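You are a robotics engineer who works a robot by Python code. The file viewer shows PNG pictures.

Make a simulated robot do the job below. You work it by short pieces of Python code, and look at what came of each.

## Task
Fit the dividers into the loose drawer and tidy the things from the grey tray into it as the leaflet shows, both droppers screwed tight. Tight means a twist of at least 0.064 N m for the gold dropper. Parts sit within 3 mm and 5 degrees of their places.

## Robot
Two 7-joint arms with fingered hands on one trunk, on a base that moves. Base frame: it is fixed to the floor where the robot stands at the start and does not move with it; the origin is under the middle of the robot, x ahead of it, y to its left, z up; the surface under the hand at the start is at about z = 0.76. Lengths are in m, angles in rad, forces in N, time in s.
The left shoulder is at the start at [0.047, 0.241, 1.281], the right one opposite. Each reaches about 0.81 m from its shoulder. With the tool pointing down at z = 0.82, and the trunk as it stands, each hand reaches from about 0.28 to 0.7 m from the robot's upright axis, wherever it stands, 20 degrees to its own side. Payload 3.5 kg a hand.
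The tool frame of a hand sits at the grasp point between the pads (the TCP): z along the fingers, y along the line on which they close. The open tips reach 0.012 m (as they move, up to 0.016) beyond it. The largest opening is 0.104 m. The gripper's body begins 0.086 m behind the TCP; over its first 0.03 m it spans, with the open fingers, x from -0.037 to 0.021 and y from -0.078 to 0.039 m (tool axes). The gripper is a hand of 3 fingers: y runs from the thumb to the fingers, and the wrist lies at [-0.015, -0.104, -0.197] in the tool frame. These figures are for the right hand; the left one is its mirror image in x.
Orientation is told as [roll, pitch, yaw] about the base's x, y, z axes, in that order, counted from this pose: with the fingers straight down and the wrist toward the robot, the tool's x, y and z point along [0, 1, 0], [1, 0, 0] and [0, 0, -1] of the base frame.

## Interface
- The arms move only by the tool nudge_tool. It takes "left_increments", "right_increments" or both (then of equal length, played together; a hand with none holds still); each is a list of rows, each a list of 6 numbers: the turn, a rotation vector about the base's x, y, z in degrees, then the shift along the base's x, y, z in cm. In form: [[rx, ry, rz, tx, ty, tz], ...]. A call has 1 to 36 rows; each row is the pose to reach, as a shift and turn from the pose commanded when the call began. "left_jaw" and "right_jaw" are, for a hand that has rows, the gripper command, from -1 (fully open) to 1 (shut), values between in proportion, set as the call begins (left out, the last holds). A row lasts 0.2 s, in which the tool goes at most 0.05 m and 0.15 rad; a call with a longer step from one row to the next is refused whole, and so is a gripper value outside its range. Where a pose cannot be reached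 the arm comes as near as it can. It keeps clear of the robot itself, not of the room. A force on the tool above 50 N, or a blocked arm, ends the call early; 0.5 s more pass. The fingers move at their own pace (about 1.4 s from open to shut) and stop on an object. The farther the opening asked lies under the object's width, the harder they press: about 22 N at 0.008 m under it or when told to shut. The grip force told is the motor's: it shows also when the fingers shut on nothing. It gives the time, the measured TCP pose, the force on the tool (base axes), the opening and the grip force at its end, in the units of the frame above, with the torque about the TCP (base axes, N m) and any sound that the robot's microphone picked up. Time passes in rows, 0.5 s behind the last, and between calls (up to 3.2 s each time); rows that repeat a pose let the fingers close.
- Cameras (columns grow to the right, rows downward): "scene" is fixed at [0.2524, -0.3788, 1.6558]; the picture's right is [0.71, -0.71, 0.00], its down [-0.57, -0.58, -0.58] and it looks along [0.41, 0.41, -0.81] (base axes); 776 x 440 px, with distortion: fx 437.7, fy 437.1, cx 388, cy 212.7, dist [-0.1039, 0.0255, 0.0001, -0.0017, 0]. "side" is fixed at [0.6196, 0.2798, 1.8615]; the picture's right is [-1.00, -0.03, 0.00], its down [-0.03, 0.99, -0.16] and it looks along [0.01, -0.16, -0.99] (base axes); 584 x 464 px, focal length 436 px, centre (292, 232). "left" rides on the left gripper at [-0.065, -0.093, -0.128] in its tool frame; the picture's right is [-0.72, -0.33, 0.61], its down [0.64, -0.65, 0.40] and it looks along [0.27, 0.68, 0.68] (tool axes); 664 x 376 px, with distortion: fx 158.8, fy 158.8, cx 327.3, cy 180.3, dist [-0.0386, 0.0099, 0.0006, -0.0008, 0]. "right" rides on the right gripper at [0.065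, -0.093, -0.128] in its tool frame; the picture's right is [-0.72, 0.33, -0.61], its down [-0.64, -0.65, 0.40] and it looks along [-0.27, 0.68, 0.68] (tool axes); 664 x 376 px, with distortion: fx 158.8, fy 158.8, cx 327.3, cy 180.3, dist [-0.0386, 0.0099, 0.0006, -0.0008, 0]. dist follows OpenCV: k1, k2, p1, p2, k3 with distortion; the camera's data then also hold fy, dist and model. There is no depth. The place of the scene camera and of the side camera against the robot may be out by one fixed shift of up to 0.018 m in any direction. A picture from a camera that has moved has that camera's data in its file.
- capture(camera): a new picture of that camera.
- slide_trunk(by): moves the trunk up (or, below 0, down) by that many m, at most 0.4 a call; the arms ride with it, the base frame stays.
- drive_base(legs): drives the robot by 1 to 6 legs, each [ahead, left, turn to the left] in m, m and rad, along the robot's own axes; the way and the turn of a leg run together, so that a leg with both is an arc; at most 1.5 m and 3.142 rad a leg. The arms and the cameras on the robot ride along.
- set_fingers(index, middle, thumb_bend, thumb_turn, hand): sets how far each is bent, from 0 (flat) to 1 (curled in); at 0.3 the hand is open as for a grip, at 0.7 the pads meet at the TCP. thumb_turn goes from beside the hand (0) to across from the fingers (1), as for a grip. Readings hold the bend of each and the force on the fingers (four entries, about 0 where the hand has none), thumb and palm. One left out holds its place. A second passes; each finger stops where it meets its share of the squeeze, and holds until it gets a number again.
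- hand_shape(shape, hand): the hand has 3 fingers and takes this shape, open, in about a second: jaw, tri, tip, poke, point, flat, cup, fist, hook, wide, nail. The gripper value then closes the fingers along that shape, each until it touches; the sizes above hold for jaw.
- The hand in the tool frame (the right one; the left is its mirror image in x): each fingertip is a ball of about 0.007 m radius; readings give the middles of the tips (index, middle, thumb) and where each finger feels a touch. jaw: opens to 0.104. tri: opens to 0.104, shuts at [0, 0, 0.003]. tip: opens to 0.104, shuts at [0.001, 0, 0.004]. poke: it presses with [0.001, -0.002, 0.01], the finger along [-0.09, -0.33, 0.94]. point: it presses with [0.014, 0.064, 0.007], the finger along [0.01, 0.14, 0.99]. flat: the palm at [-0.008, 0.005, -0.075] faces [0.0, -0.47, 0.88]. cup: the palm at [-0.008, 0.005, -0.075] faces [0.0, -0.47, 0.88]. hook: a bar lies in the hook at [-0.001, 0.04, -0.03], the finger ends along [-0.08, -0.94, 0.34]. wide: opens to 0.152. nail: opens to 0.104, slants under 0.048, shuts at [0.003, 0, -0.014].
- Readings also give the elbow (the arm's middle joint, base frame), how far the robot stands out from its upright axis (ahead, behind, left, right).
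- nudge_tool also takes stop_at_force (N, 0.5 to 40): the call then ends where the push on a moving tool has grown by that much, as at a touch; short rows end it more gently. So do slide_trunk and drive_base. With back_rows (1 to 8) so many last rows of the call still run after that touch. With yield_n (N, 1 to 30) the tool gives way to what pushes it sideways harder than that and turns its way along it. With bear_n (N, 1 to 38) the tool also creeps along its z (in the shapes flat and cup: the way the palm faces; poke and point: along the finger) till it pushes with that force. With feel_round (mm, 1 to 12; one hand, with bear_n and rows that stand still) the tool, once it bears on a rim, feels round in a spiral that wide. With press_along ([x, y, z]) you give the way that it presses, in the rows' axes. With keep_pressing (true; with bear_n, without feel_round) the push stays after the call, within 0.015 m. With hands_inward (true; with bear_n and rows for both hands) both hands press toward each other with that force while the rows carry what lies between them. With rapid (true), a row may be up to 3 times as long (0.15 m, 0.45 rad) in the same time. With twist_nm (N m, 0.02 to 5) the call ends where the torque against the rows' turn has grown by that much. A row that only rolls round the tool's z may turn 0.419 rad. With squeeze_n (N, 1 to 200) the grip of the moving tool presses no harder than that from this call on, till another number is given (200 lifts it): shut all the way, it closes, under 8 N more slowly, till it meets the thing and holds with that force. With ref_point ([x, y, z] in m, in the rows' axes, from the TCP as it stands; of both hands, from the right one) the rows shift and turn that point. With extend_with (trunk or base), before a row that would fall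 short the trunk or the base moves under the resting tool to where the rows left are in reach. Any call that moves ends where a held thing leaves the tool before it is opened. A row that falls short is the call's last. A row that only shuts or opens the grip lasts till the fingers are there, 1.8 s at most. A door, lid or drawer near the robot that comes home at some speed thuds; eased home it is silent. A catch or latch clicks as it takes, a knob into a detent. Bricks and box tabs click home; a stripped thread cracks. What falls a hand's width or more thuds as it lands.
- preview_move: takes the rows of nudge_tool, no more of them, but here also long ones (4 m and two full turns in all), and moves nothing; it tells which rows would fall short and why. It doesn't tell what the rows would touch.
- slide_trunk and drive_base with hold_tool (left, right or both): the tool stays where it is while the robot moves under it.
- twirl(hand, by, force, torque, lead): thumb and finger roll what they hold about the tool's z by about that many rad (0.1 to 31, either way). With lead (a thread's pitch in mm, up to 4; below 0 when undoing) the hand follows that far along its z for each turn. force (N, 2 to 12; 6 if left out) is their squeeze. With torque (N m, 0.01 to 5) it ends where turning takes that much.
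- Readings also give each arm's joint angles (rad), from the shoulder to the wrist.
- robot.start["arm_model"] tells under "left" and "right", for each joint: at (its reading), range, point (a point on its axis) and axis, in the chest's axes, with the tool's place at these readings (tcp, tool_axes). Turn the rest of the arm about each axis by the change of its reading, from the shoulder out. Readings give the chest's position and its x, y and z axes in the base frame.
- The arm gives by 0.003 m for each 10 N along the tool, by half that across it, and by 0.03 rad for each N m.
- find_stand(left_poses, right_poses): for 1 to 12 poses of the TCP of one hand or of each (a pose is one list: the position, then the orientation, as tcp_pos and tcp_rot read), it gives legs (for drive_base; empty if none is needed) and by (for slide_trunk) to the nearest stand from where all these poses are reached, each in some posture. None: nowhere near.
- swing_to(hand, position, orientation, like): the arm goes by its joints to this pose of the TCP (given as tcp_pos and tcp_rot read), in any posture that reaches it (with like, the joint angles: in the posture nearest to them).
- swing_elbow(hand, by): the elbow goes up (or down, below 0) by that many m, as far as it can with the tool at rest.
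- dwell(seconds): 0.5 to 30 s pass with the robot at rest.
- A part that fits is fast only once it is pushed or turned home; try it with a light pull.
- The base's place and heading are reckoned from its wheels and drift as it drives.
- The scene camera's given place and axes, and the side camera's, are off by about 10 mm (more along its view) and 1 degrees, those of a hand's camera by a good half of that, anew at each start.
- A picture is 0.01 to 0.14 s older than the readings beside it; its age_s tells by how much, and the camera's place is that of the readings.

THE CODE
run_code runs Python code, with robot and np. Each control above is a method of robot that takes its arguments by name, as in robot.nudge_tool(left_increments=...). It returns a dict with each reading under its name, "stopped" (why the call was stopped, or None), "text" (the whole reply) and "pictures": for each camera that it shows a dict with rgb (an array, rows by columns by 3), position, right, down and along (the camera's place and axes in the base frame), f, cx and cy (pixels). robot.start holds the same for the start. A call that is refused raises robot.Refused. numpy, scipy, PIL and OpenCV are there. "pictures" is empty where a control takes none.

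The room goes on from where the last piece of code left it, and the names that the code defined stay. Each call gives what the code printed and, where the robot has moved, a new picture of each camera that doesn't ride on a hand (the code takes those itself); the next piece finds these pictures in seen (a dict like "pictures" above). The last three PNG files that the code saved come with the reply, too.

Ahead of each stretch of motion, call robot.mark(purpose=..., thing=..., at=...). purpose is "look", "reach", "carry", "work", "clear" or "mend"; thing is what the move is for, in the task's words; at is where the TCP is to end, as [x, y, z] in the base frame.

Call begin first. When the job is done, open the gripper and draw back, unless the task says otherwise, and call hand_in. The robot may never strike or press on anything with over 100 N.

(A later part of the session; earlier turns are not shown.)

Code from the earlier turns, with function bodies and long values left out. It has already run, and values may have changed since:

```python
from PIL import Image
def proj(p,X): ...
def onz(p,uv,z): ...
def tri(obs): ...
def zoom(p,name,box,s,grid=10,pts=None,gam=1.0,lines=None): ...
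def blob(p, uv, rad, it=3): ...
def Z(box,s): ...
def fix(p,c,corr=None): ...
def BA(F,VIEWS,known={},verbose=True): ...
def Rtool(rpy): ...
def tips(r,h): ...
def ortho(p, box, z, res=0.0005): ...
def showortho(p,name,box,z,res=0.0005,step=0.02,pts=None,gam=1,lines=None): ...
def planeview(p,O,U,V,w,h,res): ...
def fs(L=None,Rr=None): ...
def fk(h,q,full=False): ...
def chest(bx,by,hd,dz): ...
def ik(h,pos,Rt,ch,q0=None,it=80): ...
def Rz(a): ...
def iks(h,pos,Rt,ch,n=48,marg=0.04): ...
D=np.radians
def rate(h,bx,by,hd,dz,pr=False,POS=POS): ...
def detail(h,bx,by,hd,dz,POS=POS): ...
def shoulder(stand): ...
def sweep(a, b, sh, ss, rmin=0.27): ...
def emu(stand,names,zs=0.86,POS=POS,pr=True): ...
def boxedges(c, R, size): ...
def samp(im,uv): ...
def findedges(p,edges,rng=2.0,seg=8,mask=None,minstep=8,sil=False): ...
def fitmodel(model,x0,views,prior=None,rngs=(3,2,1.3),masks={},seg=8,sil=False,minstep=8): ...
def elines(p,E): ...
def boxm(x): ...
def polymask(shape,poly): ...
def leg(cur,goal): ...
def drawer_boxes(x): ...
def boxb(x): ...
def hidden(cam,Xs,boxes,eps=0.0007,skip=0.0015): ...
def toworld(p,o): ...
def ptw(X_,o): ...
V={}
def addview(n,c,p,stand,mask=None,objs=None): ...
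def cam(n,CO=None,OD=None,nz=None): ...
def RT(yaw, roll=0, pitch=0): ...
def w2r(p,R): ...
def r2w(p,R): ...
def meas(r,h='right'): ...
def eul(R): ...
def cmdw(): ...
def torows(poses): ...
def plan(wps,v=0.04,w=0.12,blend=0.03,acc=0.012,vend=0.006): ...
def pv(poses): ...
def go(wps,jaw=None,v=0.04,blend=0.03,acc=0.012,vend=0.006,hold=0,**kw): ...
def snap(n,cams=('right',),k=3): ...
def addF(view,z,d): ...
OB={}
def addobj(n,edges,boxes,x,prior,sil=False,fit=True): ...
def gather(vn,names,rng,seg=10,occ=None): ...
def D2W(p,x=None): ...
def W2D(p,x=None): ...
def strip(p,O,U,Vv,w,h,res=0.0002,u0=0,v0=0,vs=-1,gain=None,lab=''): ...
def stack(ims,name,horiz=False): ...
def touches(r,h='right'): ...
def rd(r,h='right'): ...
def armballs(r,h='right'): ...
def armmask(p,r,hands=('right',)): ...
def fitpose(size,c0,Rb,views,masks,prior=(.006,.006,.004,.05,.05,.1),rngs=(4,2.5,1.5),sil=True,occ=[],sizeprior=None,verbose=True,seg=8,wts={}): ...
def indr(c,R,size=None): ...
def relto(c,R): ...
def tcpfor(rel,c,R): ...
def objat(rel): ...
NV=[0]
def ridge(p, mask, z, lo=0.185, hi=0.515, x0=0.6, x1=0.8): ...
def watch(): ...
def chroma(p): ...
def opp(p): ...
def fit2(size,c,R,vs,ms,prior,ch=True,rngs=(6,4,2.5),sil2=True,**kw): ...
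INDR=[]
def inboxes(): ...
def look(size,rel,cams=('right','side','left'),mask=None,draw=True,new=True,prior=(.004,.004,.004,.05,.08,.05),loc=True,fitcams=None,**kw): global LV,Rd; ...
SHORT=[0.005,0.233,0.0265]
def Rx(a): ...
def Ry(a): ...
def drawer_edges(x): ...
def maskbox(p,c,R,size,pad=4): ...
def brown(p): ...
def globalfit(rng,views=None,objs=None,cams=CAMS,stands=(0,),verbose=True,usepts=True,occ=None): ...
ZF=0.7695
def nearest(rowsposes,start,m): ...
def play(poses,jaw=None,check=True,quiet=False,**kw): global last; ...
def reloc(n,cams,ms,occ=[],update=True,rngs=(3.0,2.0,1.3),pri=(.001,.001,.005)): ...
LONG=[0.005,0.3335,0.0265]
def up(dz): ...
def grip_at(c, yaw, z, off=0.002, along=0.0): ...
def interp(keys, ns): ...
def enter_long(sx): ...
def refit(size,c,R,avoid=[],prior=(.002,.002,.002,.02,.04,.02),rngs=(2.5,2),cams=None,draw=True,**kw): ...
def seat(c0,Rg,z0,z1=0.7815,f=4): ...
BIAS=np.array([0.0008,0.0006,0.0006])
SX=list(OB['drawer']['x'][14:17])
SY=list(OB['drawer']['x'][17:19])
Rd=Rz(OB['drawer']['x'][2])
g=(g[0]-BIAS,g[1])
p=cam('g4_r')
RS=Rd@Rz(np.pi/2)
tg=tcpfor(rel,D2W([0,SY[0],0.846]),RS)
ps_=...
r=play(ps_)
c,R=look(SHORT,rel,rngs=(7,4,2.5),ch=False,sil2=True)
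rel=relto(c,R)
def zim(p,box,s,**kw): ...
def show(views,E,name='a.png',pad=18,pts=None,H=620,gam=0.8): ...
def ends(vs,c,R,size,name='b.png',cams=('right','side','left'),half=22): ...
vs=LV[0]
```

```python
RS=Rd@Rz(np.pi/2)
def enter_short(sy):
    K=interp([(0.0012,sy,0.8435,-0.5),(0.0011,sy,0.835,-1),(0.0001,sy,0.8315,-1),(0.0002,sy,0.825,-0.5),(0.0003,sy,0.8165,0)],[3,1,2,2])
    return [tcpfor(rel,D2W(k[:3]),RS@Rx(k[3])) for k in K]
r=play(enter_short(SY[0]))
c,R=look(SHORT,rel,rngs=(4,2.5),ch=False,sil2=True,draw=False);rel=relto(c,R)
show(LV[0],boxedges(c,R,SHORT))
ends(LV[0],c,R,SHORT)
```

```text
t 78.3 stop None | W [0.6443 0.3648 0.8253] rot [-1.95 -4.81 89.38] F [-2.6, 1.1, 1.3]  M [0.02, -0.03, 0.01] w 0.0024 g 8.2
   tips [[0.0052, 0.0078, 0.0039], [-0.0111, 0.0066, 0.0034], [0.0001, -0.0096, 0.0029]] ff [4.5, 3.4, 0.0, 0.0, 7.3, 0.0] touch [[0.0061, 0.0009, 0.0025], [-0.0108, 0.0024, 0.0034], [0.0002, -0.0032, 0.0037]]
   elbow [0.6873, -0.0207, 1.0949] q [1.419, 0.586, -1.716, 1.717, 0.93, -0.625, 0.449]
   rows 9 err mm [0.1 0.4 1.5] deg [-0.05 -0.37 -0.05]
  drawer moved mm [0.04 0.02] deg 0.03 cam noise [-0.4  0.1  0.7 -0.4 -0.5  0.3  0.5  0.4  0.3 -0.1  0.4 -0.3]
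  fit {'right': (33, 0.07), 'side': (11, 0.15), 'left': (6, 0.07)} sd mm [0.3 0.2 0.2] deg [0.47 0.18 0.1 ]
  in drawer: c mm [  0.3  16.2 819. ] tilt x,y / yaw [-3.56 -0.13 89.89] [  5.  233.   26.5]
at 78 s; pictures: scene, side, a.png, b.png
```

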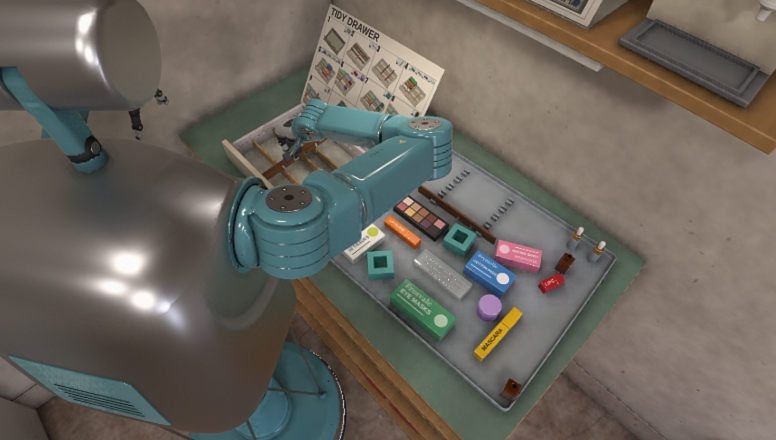

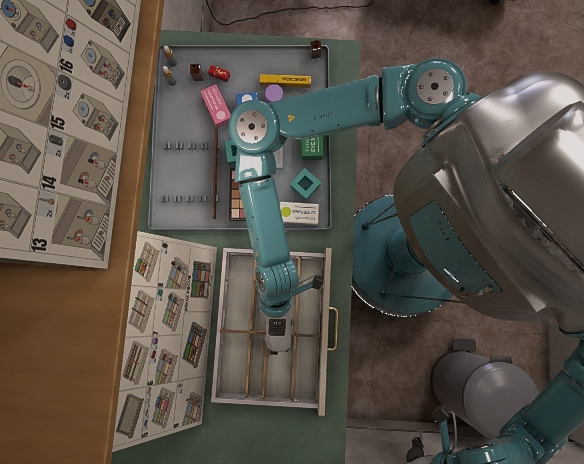

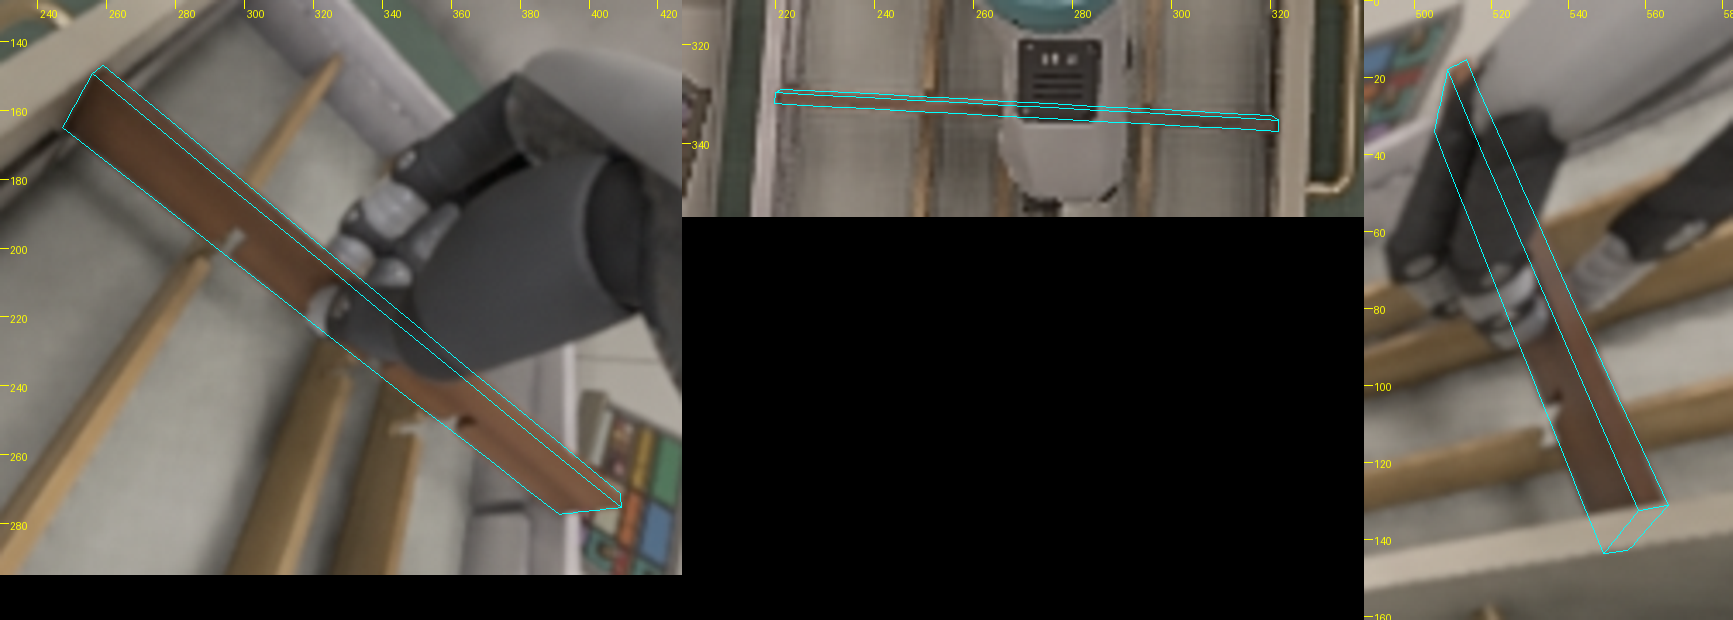

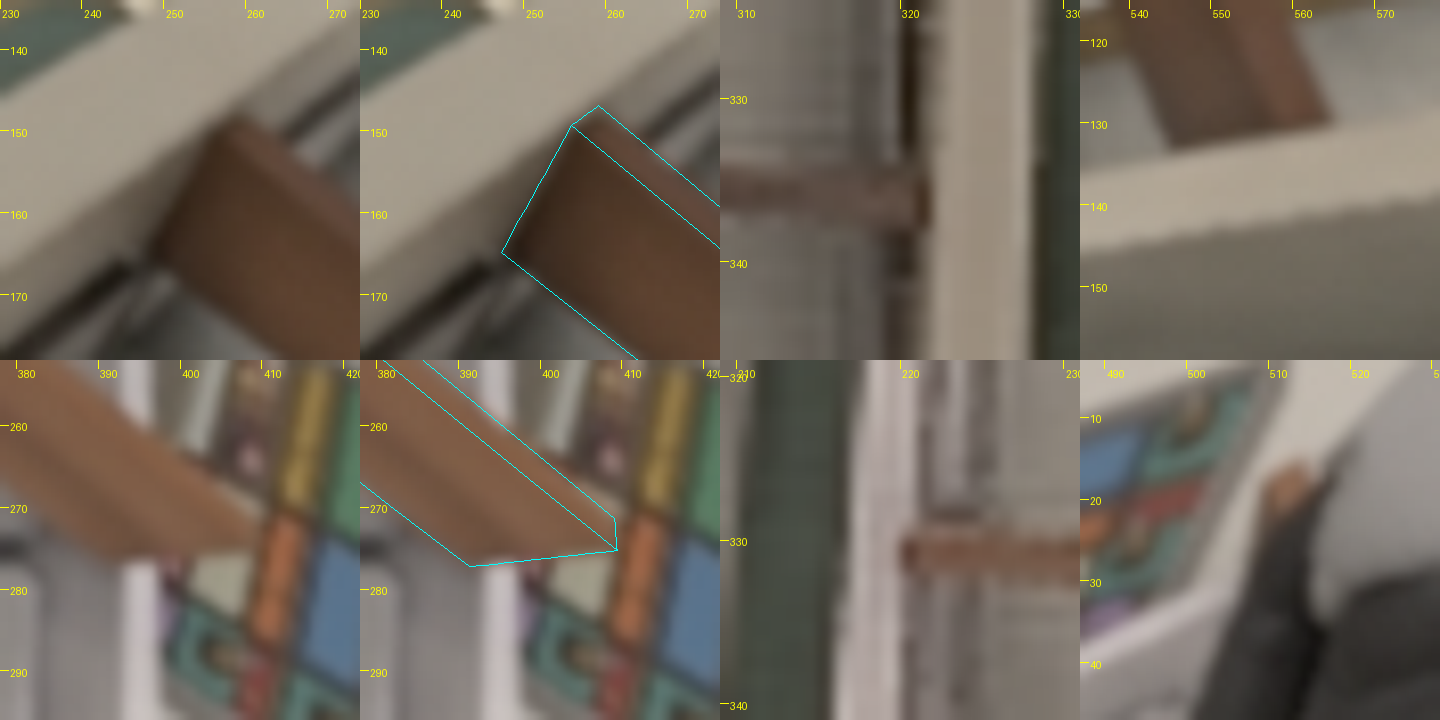

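```python
cd=W2D(c)
K=interp([(cd[0]-0.0011,SY[0],cd[2],-3.5),(cd[0]-0.0012,SY[0],0.8095,0.0)],[3])
r=play([tcpfor(rel,D2W(k[:3]),RS@Rx(k[3])) for k in K]+[tcpfor(rel,D2W(K[-1][:3]),RS)]*2)
c,R=look(SHORT,rel,rngs=(4,2.5),ch=False,sil2=True,draw=False);rel=relto(c,R)
show(LV[0],boxedges(c,R,SHORT))
```

```text
t 79.5 stop None | W [0.6452 0.3642 0.8163] rot [ 1.49 -4.47 89.09] F [1.1, -0.3, 0.1] [0.81, 0.0, -0.15] M [0.03, 0.0, -0.03] w 0.0019 g 7.6
   tips [[0.0059, 0.0068, 0.0045], [-0.0108, 0.0065, 0.0039], [0.0001, -0.0096, 0.0029]] ff [4.1, 3.4, 0.0, 0.0, 7.6, 0.0] touch [[0.0061, 0.0022, 0.0035], [-0.0098, 0.0027, 0.0035], [0.0006, -0.0027, 0.0036]]
   elbow [0.688, -0.0204, 1.0998] q [1.429, 0.576, -1.756, 1.658, 1.051, -0.555, 0.382]
   rows 6 err mm [1.8 0.  0.7] deg [-0.32 -0.5  -0.13]
  drawer moved mm [ 0.01 -0.05] deg 0.03 cam noise [-0.2  0.2  0.4 -0.1 -0.4  0.   0.5  0.4  0.4 -0.1  0.4 -0.3]
  fit {'right': (28, 0.08), 'side': (14, 0.23), 'left': (6, 0.14)} sd mm [0.4 0.3 0.4] deg [0.53 0.25 0.18]
  in drawer: c mm [ -0.2  16.  807.3] tilt x,y / yaw [ 2.97  0.81 90.11] [  5.  233.   26.5]
at 80 s; pictures: scene, side, a.png
```

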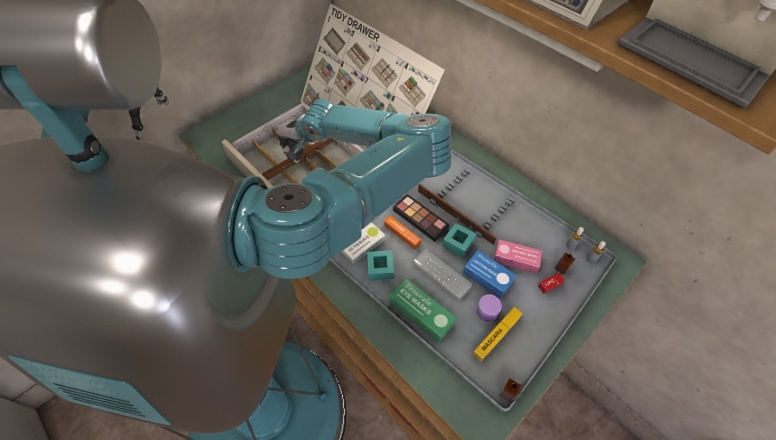

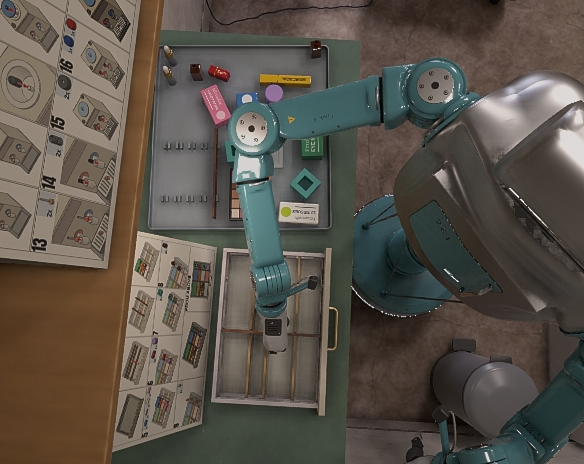

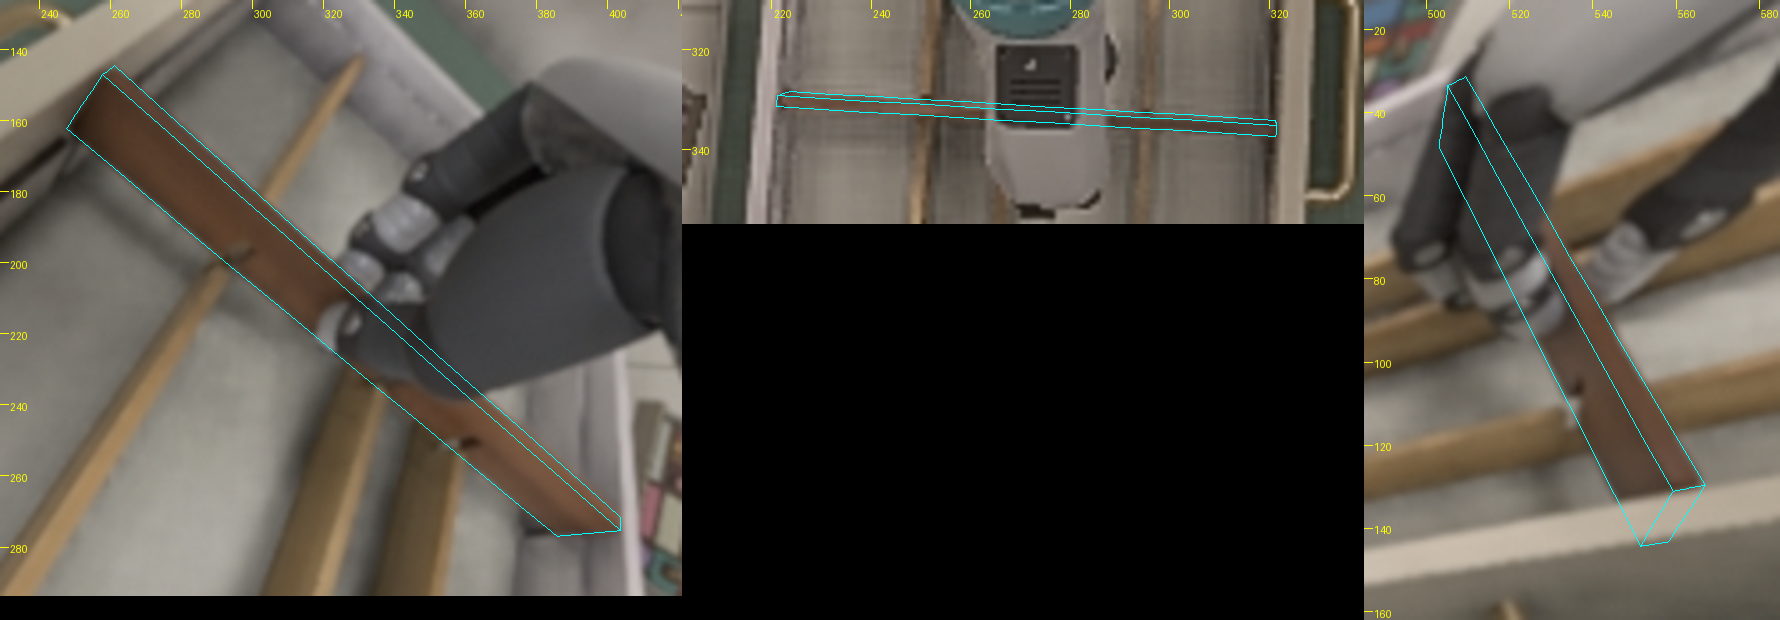

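```python
vs=LV[0]
E=drawer_edges(OB['drawer']['x'])
ims=[zim(vs['right'],(225,135,280,190),11,gam=0.55),zim(vs['right'],(225,135,280,190),11,gam=0.55,lines=elines(vs['right'],E+boxedges(c,R,SHORT))),zim(cam('v%d_r'%(NV[0]-2)),(215,150,270,205),11,gam=0.55)]
stack(ims,'a.png',True)
stack([strip(cam(v),D2W([-0.105,0.035,0.799]),-Rd[:,1],-Rd[:,0],0.04,0.02,0.00006,-0.035,-0.105,lab=v) for v in('v%d_r'%(NV[0]-2),'v%d_r'%(NV[0]-1),'v%d_r'%(NV[0]))],'b.png')
```

```text
at 80 s; pictures: a.png, b.png
```

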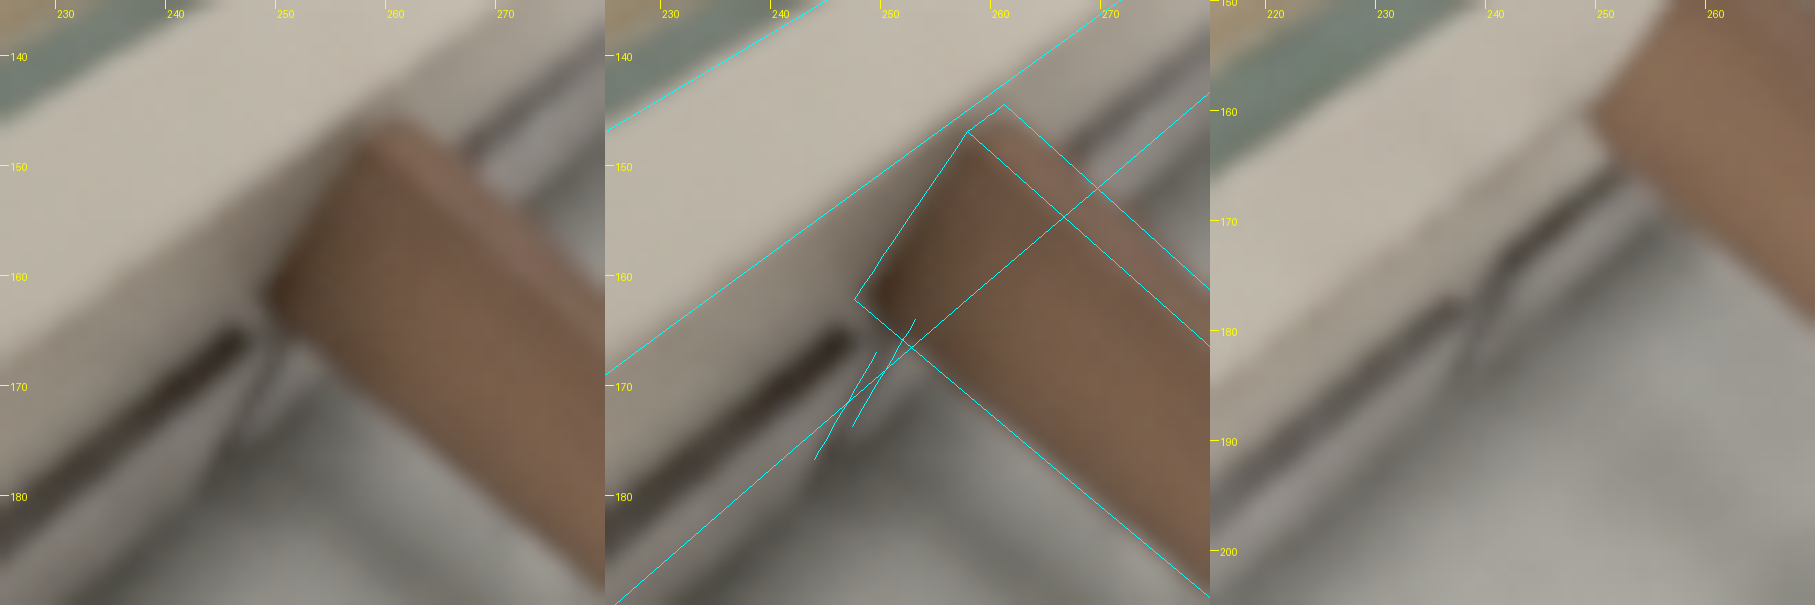

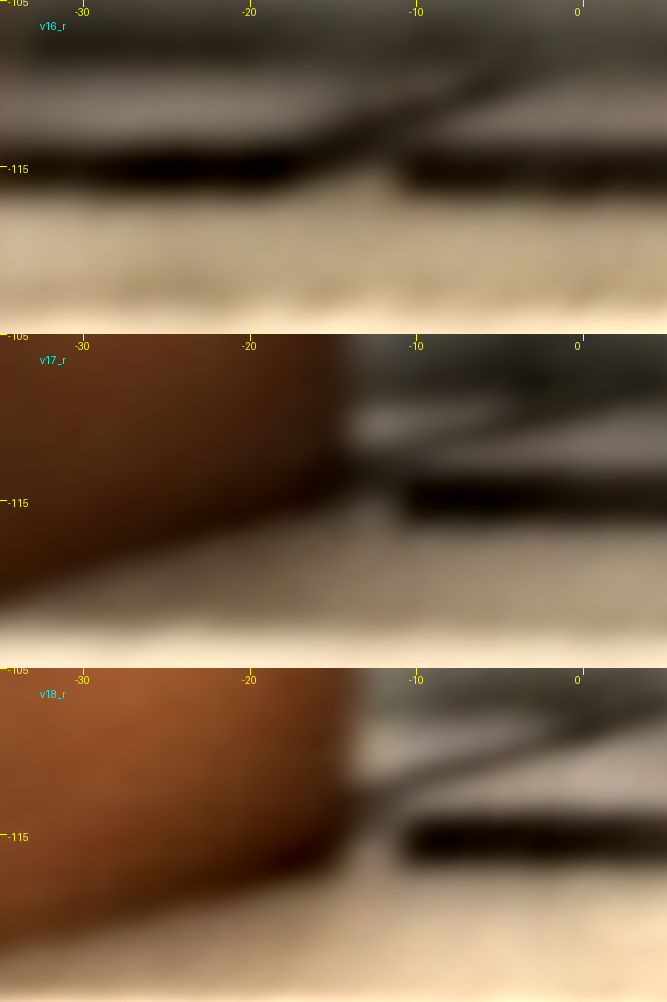

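```python
cd=W2D(c)
K=interp([(cd[0]+0.0003,SY[0]-0.0004,cd[2]-0.001,1.5),(cd[0]+0.0003,SY[0]-0.0004,0.7985,0),(cd[0]+0.0003,SY[0]-0.0003,0.7845,0),(cd[0]+0.0003,SY[0]-0.0003,0.7812,0)],[2,3,1])
r=play([tcpfor(rel,D2W(k[:3]),RS@Rx(k[3])@Ry(0.3)) for k in K],stop_at_force=5)
c,R=look(SHORT,rel,rngs=(4,2.5),ch=False,sil2=True,draw=False)
show(LV[0],boxedges(c,R,SHORT))
```

```text
t 81.3 stop None | W [0.6439 0.3665 0.7911] rot [-1.6  -5.44 89.44] F [0.6, -1.2, 3.8]  M [-0.01, -0.02, -0.01] w 0.0018 g 8.1
   tips [[0.0059, 0.0068, 0.0045], [-0.0108, 0.0065, 0.0039], [0.0001, -0.0096, 0.0029]] ff [4.1, 3.4, 0.1, 0.0, 8.5, 0.1] touch [[0.0052, 0.0023, 0.0029], [-0.0105, 0.0013, 0.0035], [0.0003, -0.0027, 0.003]]
   elbow [0.6835, -0.0168, 1.0782] q [1.351, 0.56, -1.74, 1.635, 0.881, -0.541, 0.445]
   rows 7 err mm [0.6 2.7 2.7] deg [ 0.18 -0.61  0.09]
  drawer moved mm [-0.01  0.05] deg -0.01 cam noise [-0.5  0.2  0.  -0.1 -0.8  0.   0.5  0.4  0.5 -0.1  0.4 -0.3]
  fit {'right': (25, 0.06), 'side': (11, 0.16), 'left': (1, 0.09)} sd mm [4.  0.3 0.4] deg [0.68 0.29 0.23]
  in drawer: c mm [  0.2  15.7 782.9] tilt x,y / yaw [ 0.22  1.29 90.03] [  5.  233.   26.5]
at 81 s; pictures: scene, side, a.png
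```

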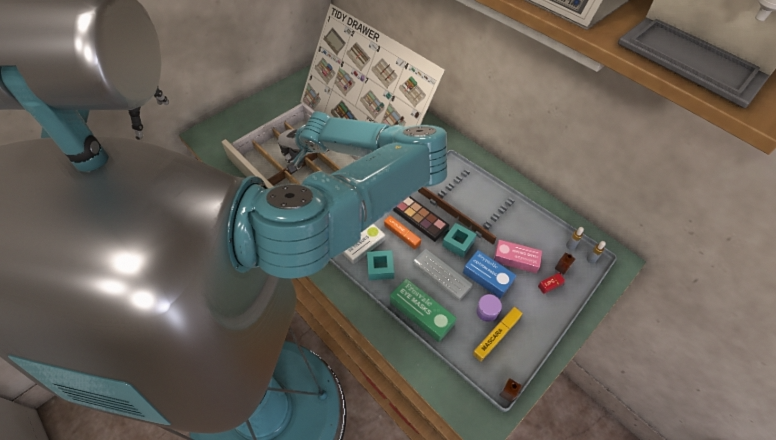

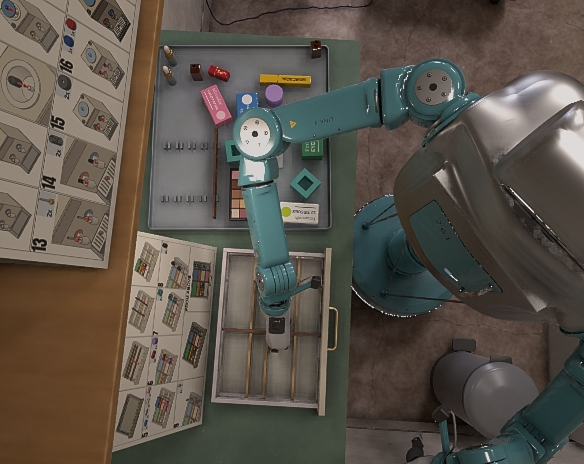

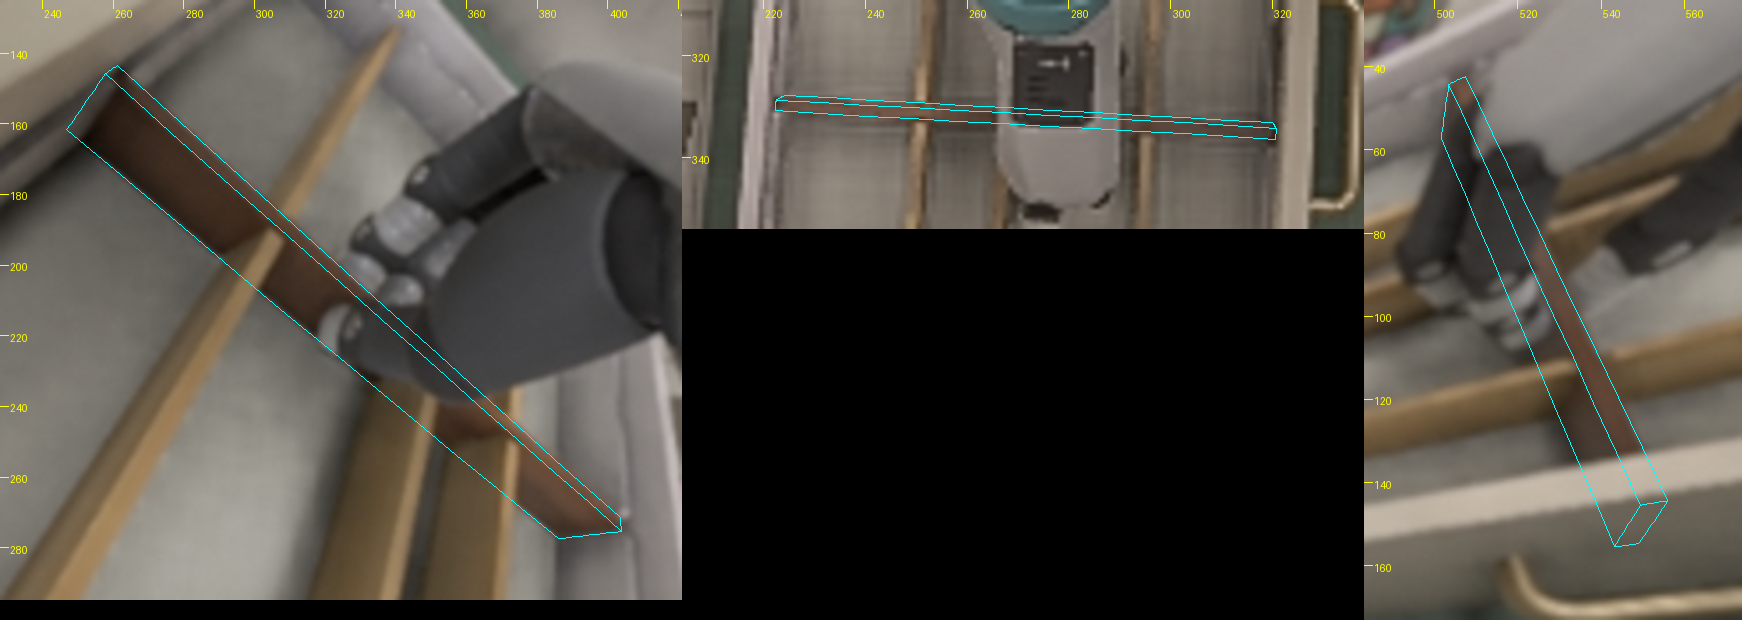

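```python
INDR.append((np.array([0,SY[0],ZF+0.01325]),Rz(np.pi/2),SHORT))
g=grip_at(OB['S2']['x'][:2],1.8,0.788,along=0.020);g=(g[0]-BIAS,g[1])
ps_=[cmdw()]+plan([up(0.055),(np.array([0.68,0.25,0.875]),RT(65)),(np.array([0.78,0.05,0.875]),RT(12)),(g[0]+[0,0,0.055],g[1]),g],v=0.045,w=0.14,blend=0.035,acc=0.012,vend=0.005)
print(len(ps_),pv(ps_))
robot.mark(purpose='reach',thing='short divider',at=[float(v) for v in g[0]])
r=play(ps_,jaw=0.015)
snap('g5_',('right',));V['g5_r']['objs']=[]
p=cam('g5_r');zoom(p,'a.png',(130,70,460,330),3,lines=elines(p,boxm(OB['S2']['x'])),grid=20)
```

```text
18 every row is in reach
t 86.6 stop None | W [ 0.8257 -0.0047  0.7886] rot [-0.34  0.11  1.78] F [-0.5, 0.7, 0.7]  M [-0.02, 0.01, 0.0] w 0.015 g 0.1
   tips [[0.0062, 0.0136, 0.0048], [-0.0113, 0.0144, 0.0036], [0.0001, -0.0151, 0.0034]] ff [0.0, 0.0, 0.1, 0.0, 0.1, 0.0] touch [None, None, None]
   elbow [0.6312, -0.2438, 1.1326] q [1.208, 1.363, -1.674, 1.934, 0.468, -0.988, 1.667]
   rows 18 err mm [1.  1.2 1.2] deg [-0.35  0.1  -0.02]
at 87 s; pictures: scene, side, a.png
```

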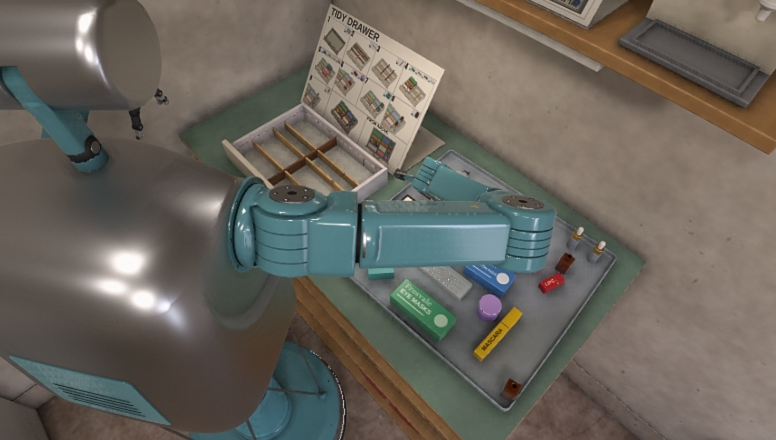

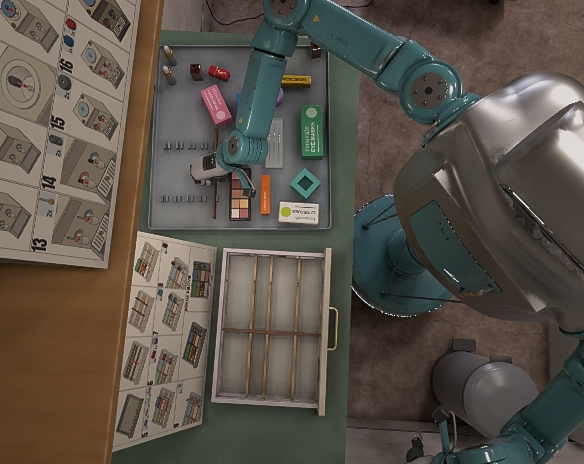

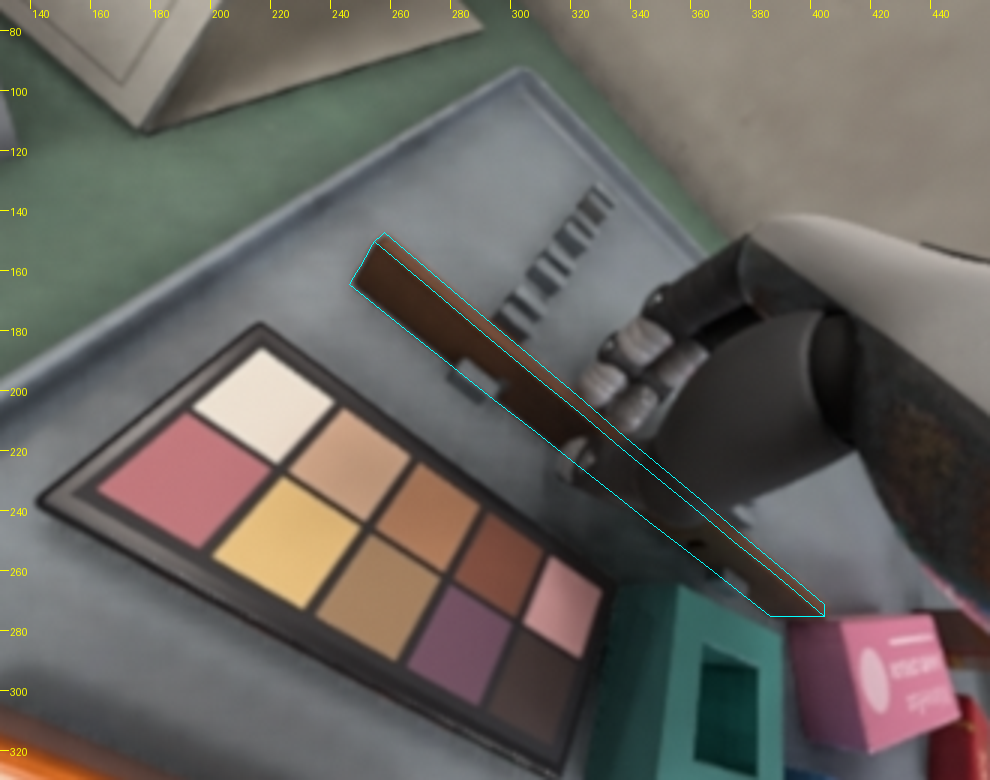

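```python
r=play([cmdw()]*5,jaw=0.0,squeeze_n=8)
assert r['right_finger forces'][4]>4
rel=relto(np.r_[OB['S2']['x'][:2],0.7803],Rz(D(1.8)))
rel=(rel[0],rel[1]@Rz(D(-0.8))@Ry(4.0)@Rx(1.3))
tg=tcpfor(rel,D2W([-0.001,SY[1],0.846]),RS)
robot.mark(purpose='carry',thing='short divider',at=[float(tg[0][0]),float(tg[0][1]),0.792])
ps_=plan([up(0.06),(np.array([0.76,0.06,0.878]),RT(35)),(np.array([0.68,0.17,0.878]),RT(75)),(tg[0]+[0.003,-0.015,0.02],tg[1]),tg],v=0.036,w=0.11,blend=0.03,acc=0.008)
print(len(ps_),pv(ps_))
r=play(ps_)
c,R=look(SHORT,rel,rngs=(6,4,2.5),ch=False,sil2=True);rel=relto(c,R)
vs=LV[0]
stack([strip(vs['right'],c+R@[-0.0025,0.13,0.022],-R[:,1],-R[:,2],0.26,0.045,0.00018,-0.13,0.022),strip(vs['side'],D2W([-0.13,SY[1]+0.02,0.8585]),Rd[:,0],-Rd[:,1],0.26,0.04,0.00018,-0.13,SY[1]+0.02)],'b.png')
```

```text
t 88.5 stop None | W [ 0.8253 -0.0046  0.7887] rot [-0.34  0.11  1.89] F [-1.7, -0.1, -0.7] [-0.7, 0.02, 0.07] M [-0.01, -0.01, -0.01] w 0.0023 g 8.1
   tips [[0.0056, 0.0057, 0.004], [-0.0105, 0.007, 0.0027], [0.0004, -0.0089, 0.0029]] ff [3.9, 2.3, 0.0, 0.0, 7.6, 0.1] touch [[0.0062, 0.0025, 0.0029], [-0.0108, 0.0022, 0.0028], [0.0001, -0.004, 0.0023]]
   elbow [0.6312, -0.2438, 1.1326] q [1.208, 1.363, -1.674, 1.934, 0.468, -0.988, 1.667]
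   rows 5 err mm [0.6 1.3 1.3] deg [-0.35  0.1   0.09]
20 every row is in reach
t 93.0 stop None | W [0.6425 0.2502 0.853 ] rot [-1.95 -3.9  89.27] F [-0.4, -0.3, -0.7]  M [-0.02, 0.01, -0.02] w 0.0023 g 8.2
   tips [[0.0058, 0.0068, 0.0043], [-0.0114, 0.0075, 0.0045], [0.0004, -0.0089, 0.0029]] ff [4.3, 2.4, 0.0, 0.0, 6.7, 0.1] touch [[0.0066, 0.0019, 0.003], [-0.0108, 0.0021, 0.0028], [0.0005, -0.0031, 0.003]]
   elbow [0.6812, -0.1372, 1.1116] q [1.374, 0.976, -1.646, 2.096, 0.93, -0.684, 0.379]
   rows 20 err mm [ 0.2 -0.2  0.3] deg [-0.09 -0.59 -0.18]
  drawer moved mm [-0.01 -0.03] deg 0.03 cam noise [-0.5 -0.3 -0.8  0.7 -0.   0.3  1.   0.4  0.2  0.   0.4 -0.5]
  fit {'right': (32, 0.07), 'side': (7, 0.24)} sd mm [0.3 0.4 0.5] deg [0.58 0.33 0.26]
  in drawer: c mm [  2.2 -97.9 845.3] tilt x,y / yaw [-1.03  0.82 91.15] [  5.  233.   26.5]
at 93 s; pictures: scene, side, a.png, b.png
```

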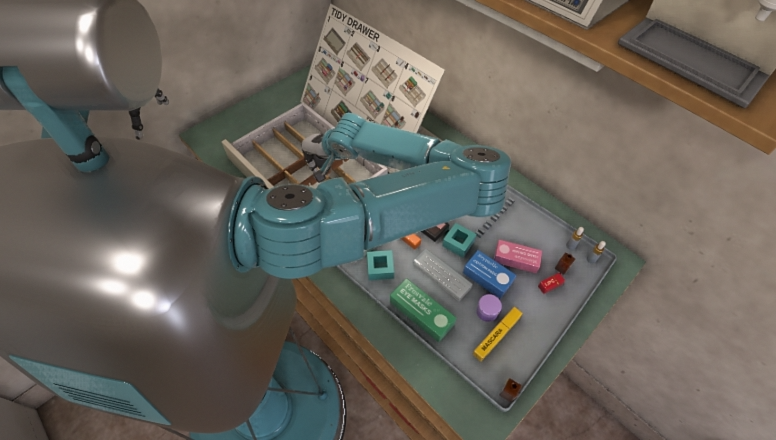

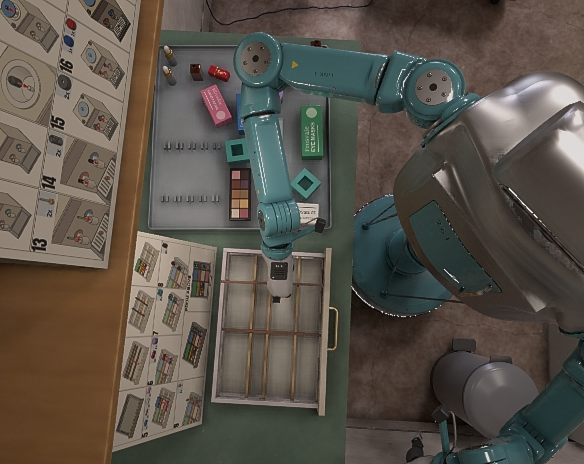

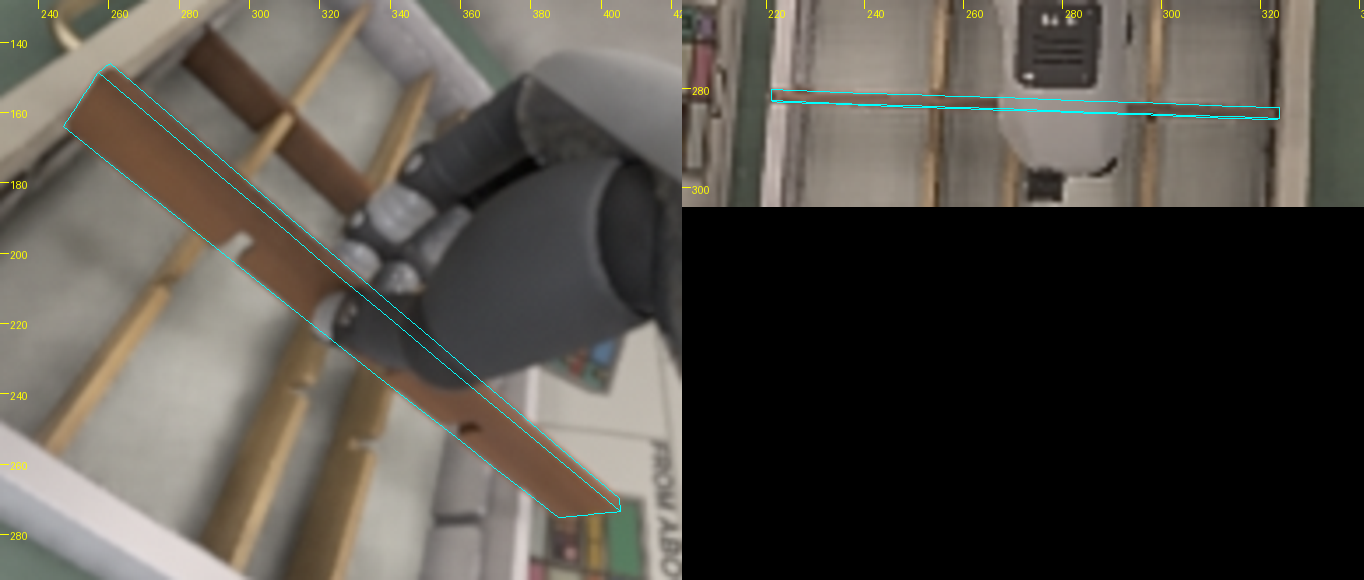

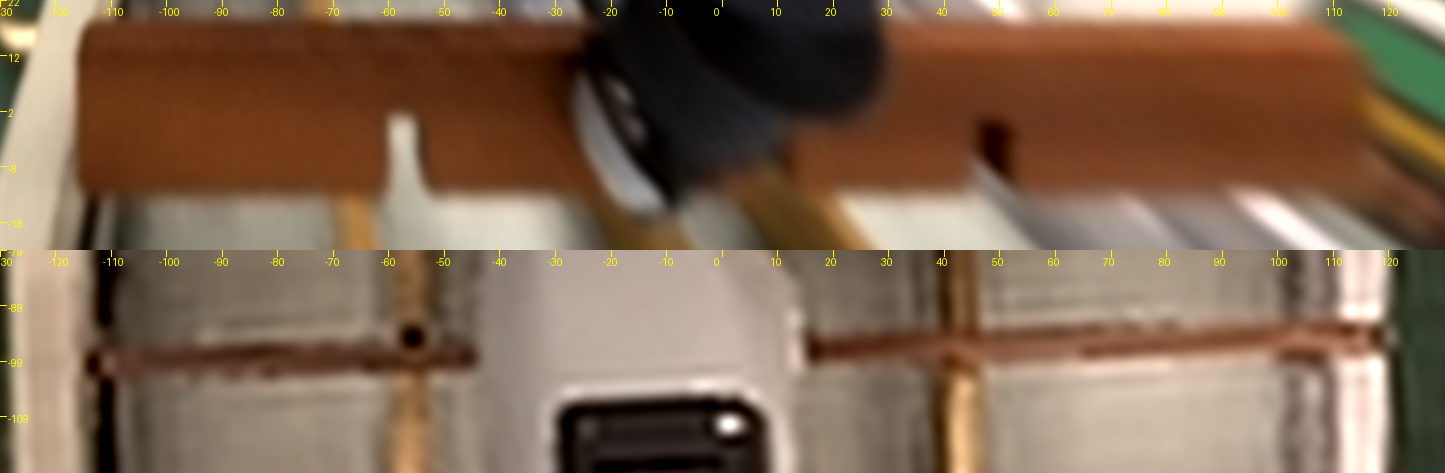

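```python
K=interp([(0.0003,SY[1]-0.0002,0.8435,-0.5),(0.0002,SY[1]-0.0002,0.835,-1),(-0.0007,SY[1]-0.0002,0.8315,-1),(-0.0007,SY[1]-0.0002,0.825,-0.3),(-0.0005,SY[1]-0.0002,0.8165,0)],[3,1,2,2])
r=play([tcpfor(rel,D2W(k[:3]),RS@Rx(k[3])) for k in K])
c,R=look(SHORT,rel,rngs=(4,2.5),ch=False,sil2=True,draw=False);rel=relto(c,R)
show(LV[0],boxedges(c,R,SHORT))
stack([strip(cam(v),D2W([-0.105,SY[1]+0.02,0.799]),-Rd[:,1],-Rd[:,0],0.04,0.02,0.00006,-SY[1]-0.02,-0.105,lab=v) for v in('v%d_r'%(NV[0]-1),'v%d_r'%(NV[0]))],'b.png')
```

```text
t 95.3 stop None | W [0.6406 0.2509 0.8246] rot [-0.8  -4.98 88.18] F [-0.2, 1.0, -0.6]  M [0.0, 0.03, -0.01] w 0.0023 g 7.9
   tips [[0.0058, 0.0068, 0.0043], [-0.0114, 0.0075, 0.0045], [-0.0018, -0.0094, 0.0032]] ff [4.1, 2.8, 0.1, 0.1, 6.8, 0.1] touch [[0.0053, 0.0019, 0.0031], [-0.011, 0.0021, 0.0032], [-0.0013, -0.0021, 0.0039]]
   elbow [0.676, -0.1352, 1.0963] q [1.292, 0.963, -1.646, 2.054, 0.846, -0.621, 0.415]
   rows 9 err mm [0.9 1.4 0.3] deg [ 0.18 -0.48  0.05]
  drawer moved mm [-0.02 -0.01] deg -0.04 cam noise [-0.7  0.1  0.4  0.5 -0.1 -0.6  1.1  0.5  0.   0.   0.3 -0.5]
  fit {'right': (32, 0.06), 'side': (7, 0.06)} sd mm [0.4 0.3 0.4] deg [0.65 0.28 0.21]
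  in drawer: c mm [ -0.8 -97.8 817.7] tilt x,y / yaw [-0.18  0.64 90.95] [  5.  233.   26.5]
at 95 s; pictures: scene, side, a.png, b.png
```

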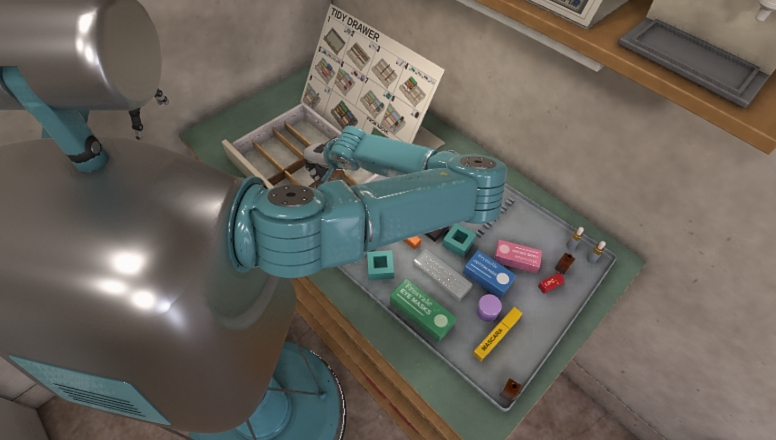

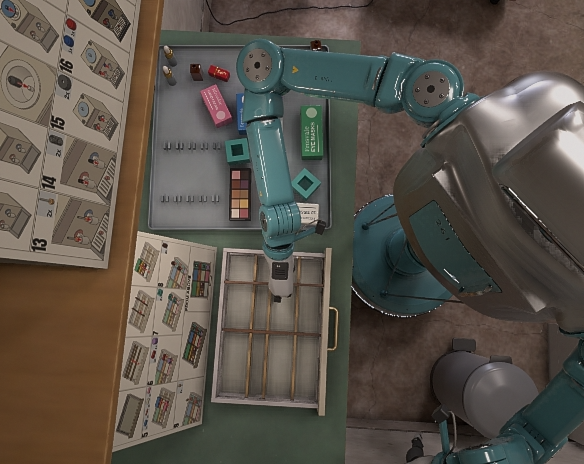

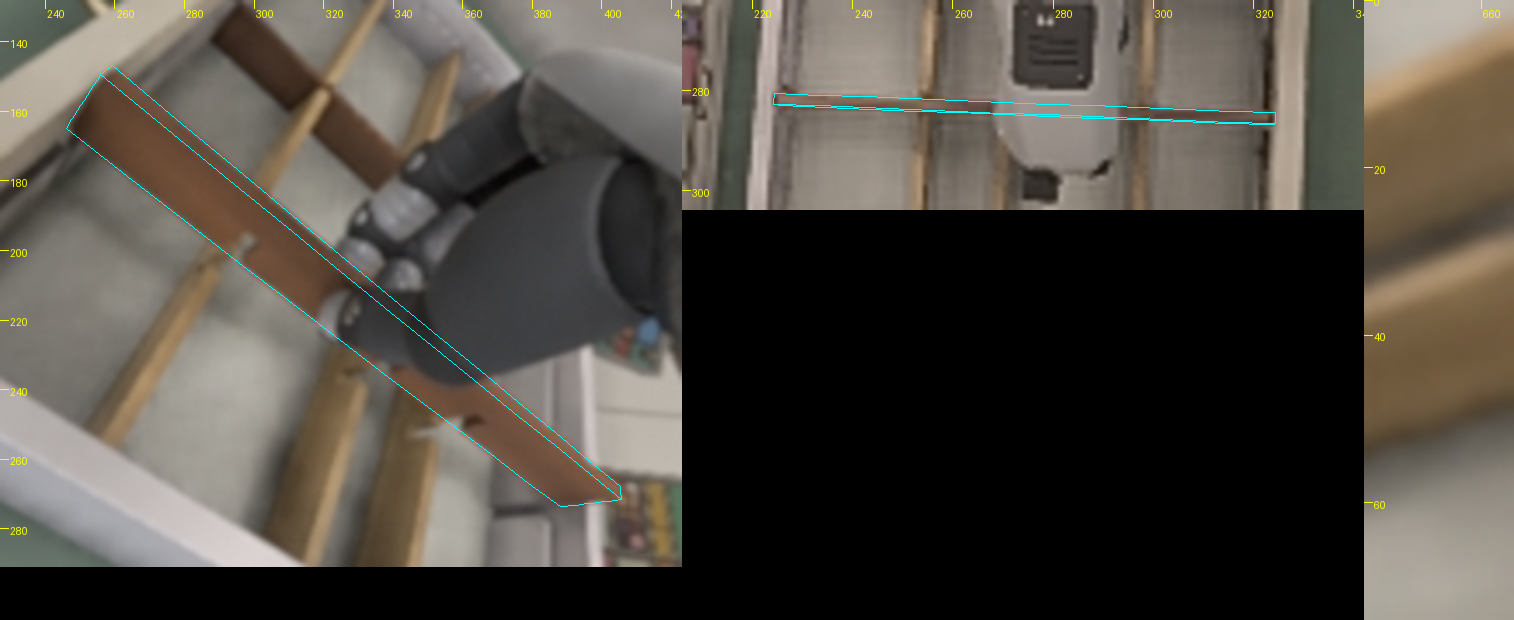

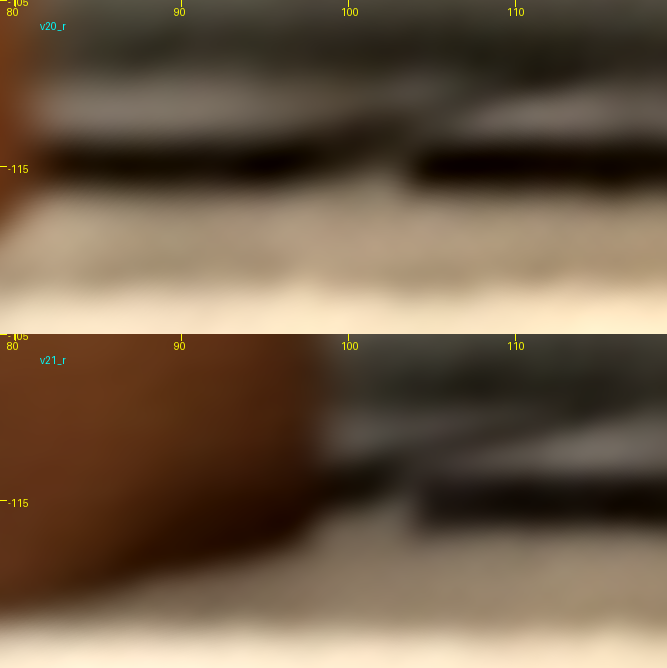

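```python
import inspect
K=interp([(-0.0006,SY[1]-0.0002,0.8155,0),(-0.0006,SY[1]-0.0002,0.7985,0),(-0.0006,SY[1]-0.0002,0.7845,0),(-0.0006,SY[1]-0.0002,0.7812,0)],[4,3,1])
ps=[tcpfor(rel,D2W(k[:3]),RS@Rx(k[3])) for k in K]
robot.mark(purpose='carry',thing='second short divider',at=[float(v) for v in w2r(*ps[-1])[0]])
r=play(ps,stop_at_force=5)
c,R=look(SHORT,rel,rngs=(4,2.5),ch=False,sil2=True)
```

```text
t 97.0 stop stopped in row 6 (right hand): the force on the tool changed by as much as was asked; the commanded pose now lies on the row's line, as far along as the tool got | W [0.6408 0.2493 0.8126] rot [-0.4  -5.39 87.2 ] F [0.1, -0.4, 0.6]  M [-0.01, -0.02, 0.02] w 0.0026 g 8.0
   tips [[0.0058, 0.0068, 0.0043], [-0.011, 0.0087, 0.0034], [-0.0018, -0.0094, 0.0032]] ff [4.2, 2.6, 0.1, 0.1, 6.8, 0.0] touch [[0.0064, 0.0024, 0.0026], [-0.011, 0.0021, 0.0029], [-0.0016, -0.0032, 0.0029]]
   elbow [0.6748, -0.1382, 1.0857] q [1.244, 0.958, -1.637, 2.032, 0.801, -0.599, 0.44]
   >> stopped in row 6 (right hand): the force on the tool changed by as much as was asked; the commanded pose now lies on the row's line, as far along as the tool got
   rows 9 err mm [ 1.   1.  24.7] deg [-0.06 -0.27  0.11]
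  drawer moved mm [0.04 0.03] deg 0.01 cam noise [-0.7  0.6  0.6 -0.6 -1.  -0.1  1.1  0.4  0.1  0.   0.4 -0.5]
  fit {'right': (28, 0.05), 'side': (7, 0.11)} sd mm [0.3 0.3 0.4] deg [0.65 0.28 0.22]
  in drawer: c mm [  0.2 -99.6 805.4] tilt x,y / yaw [ 3.23  0.53 90.  ] [  5.  233.   26.5]
at 97 s; pictures: scene, side, a.png
```

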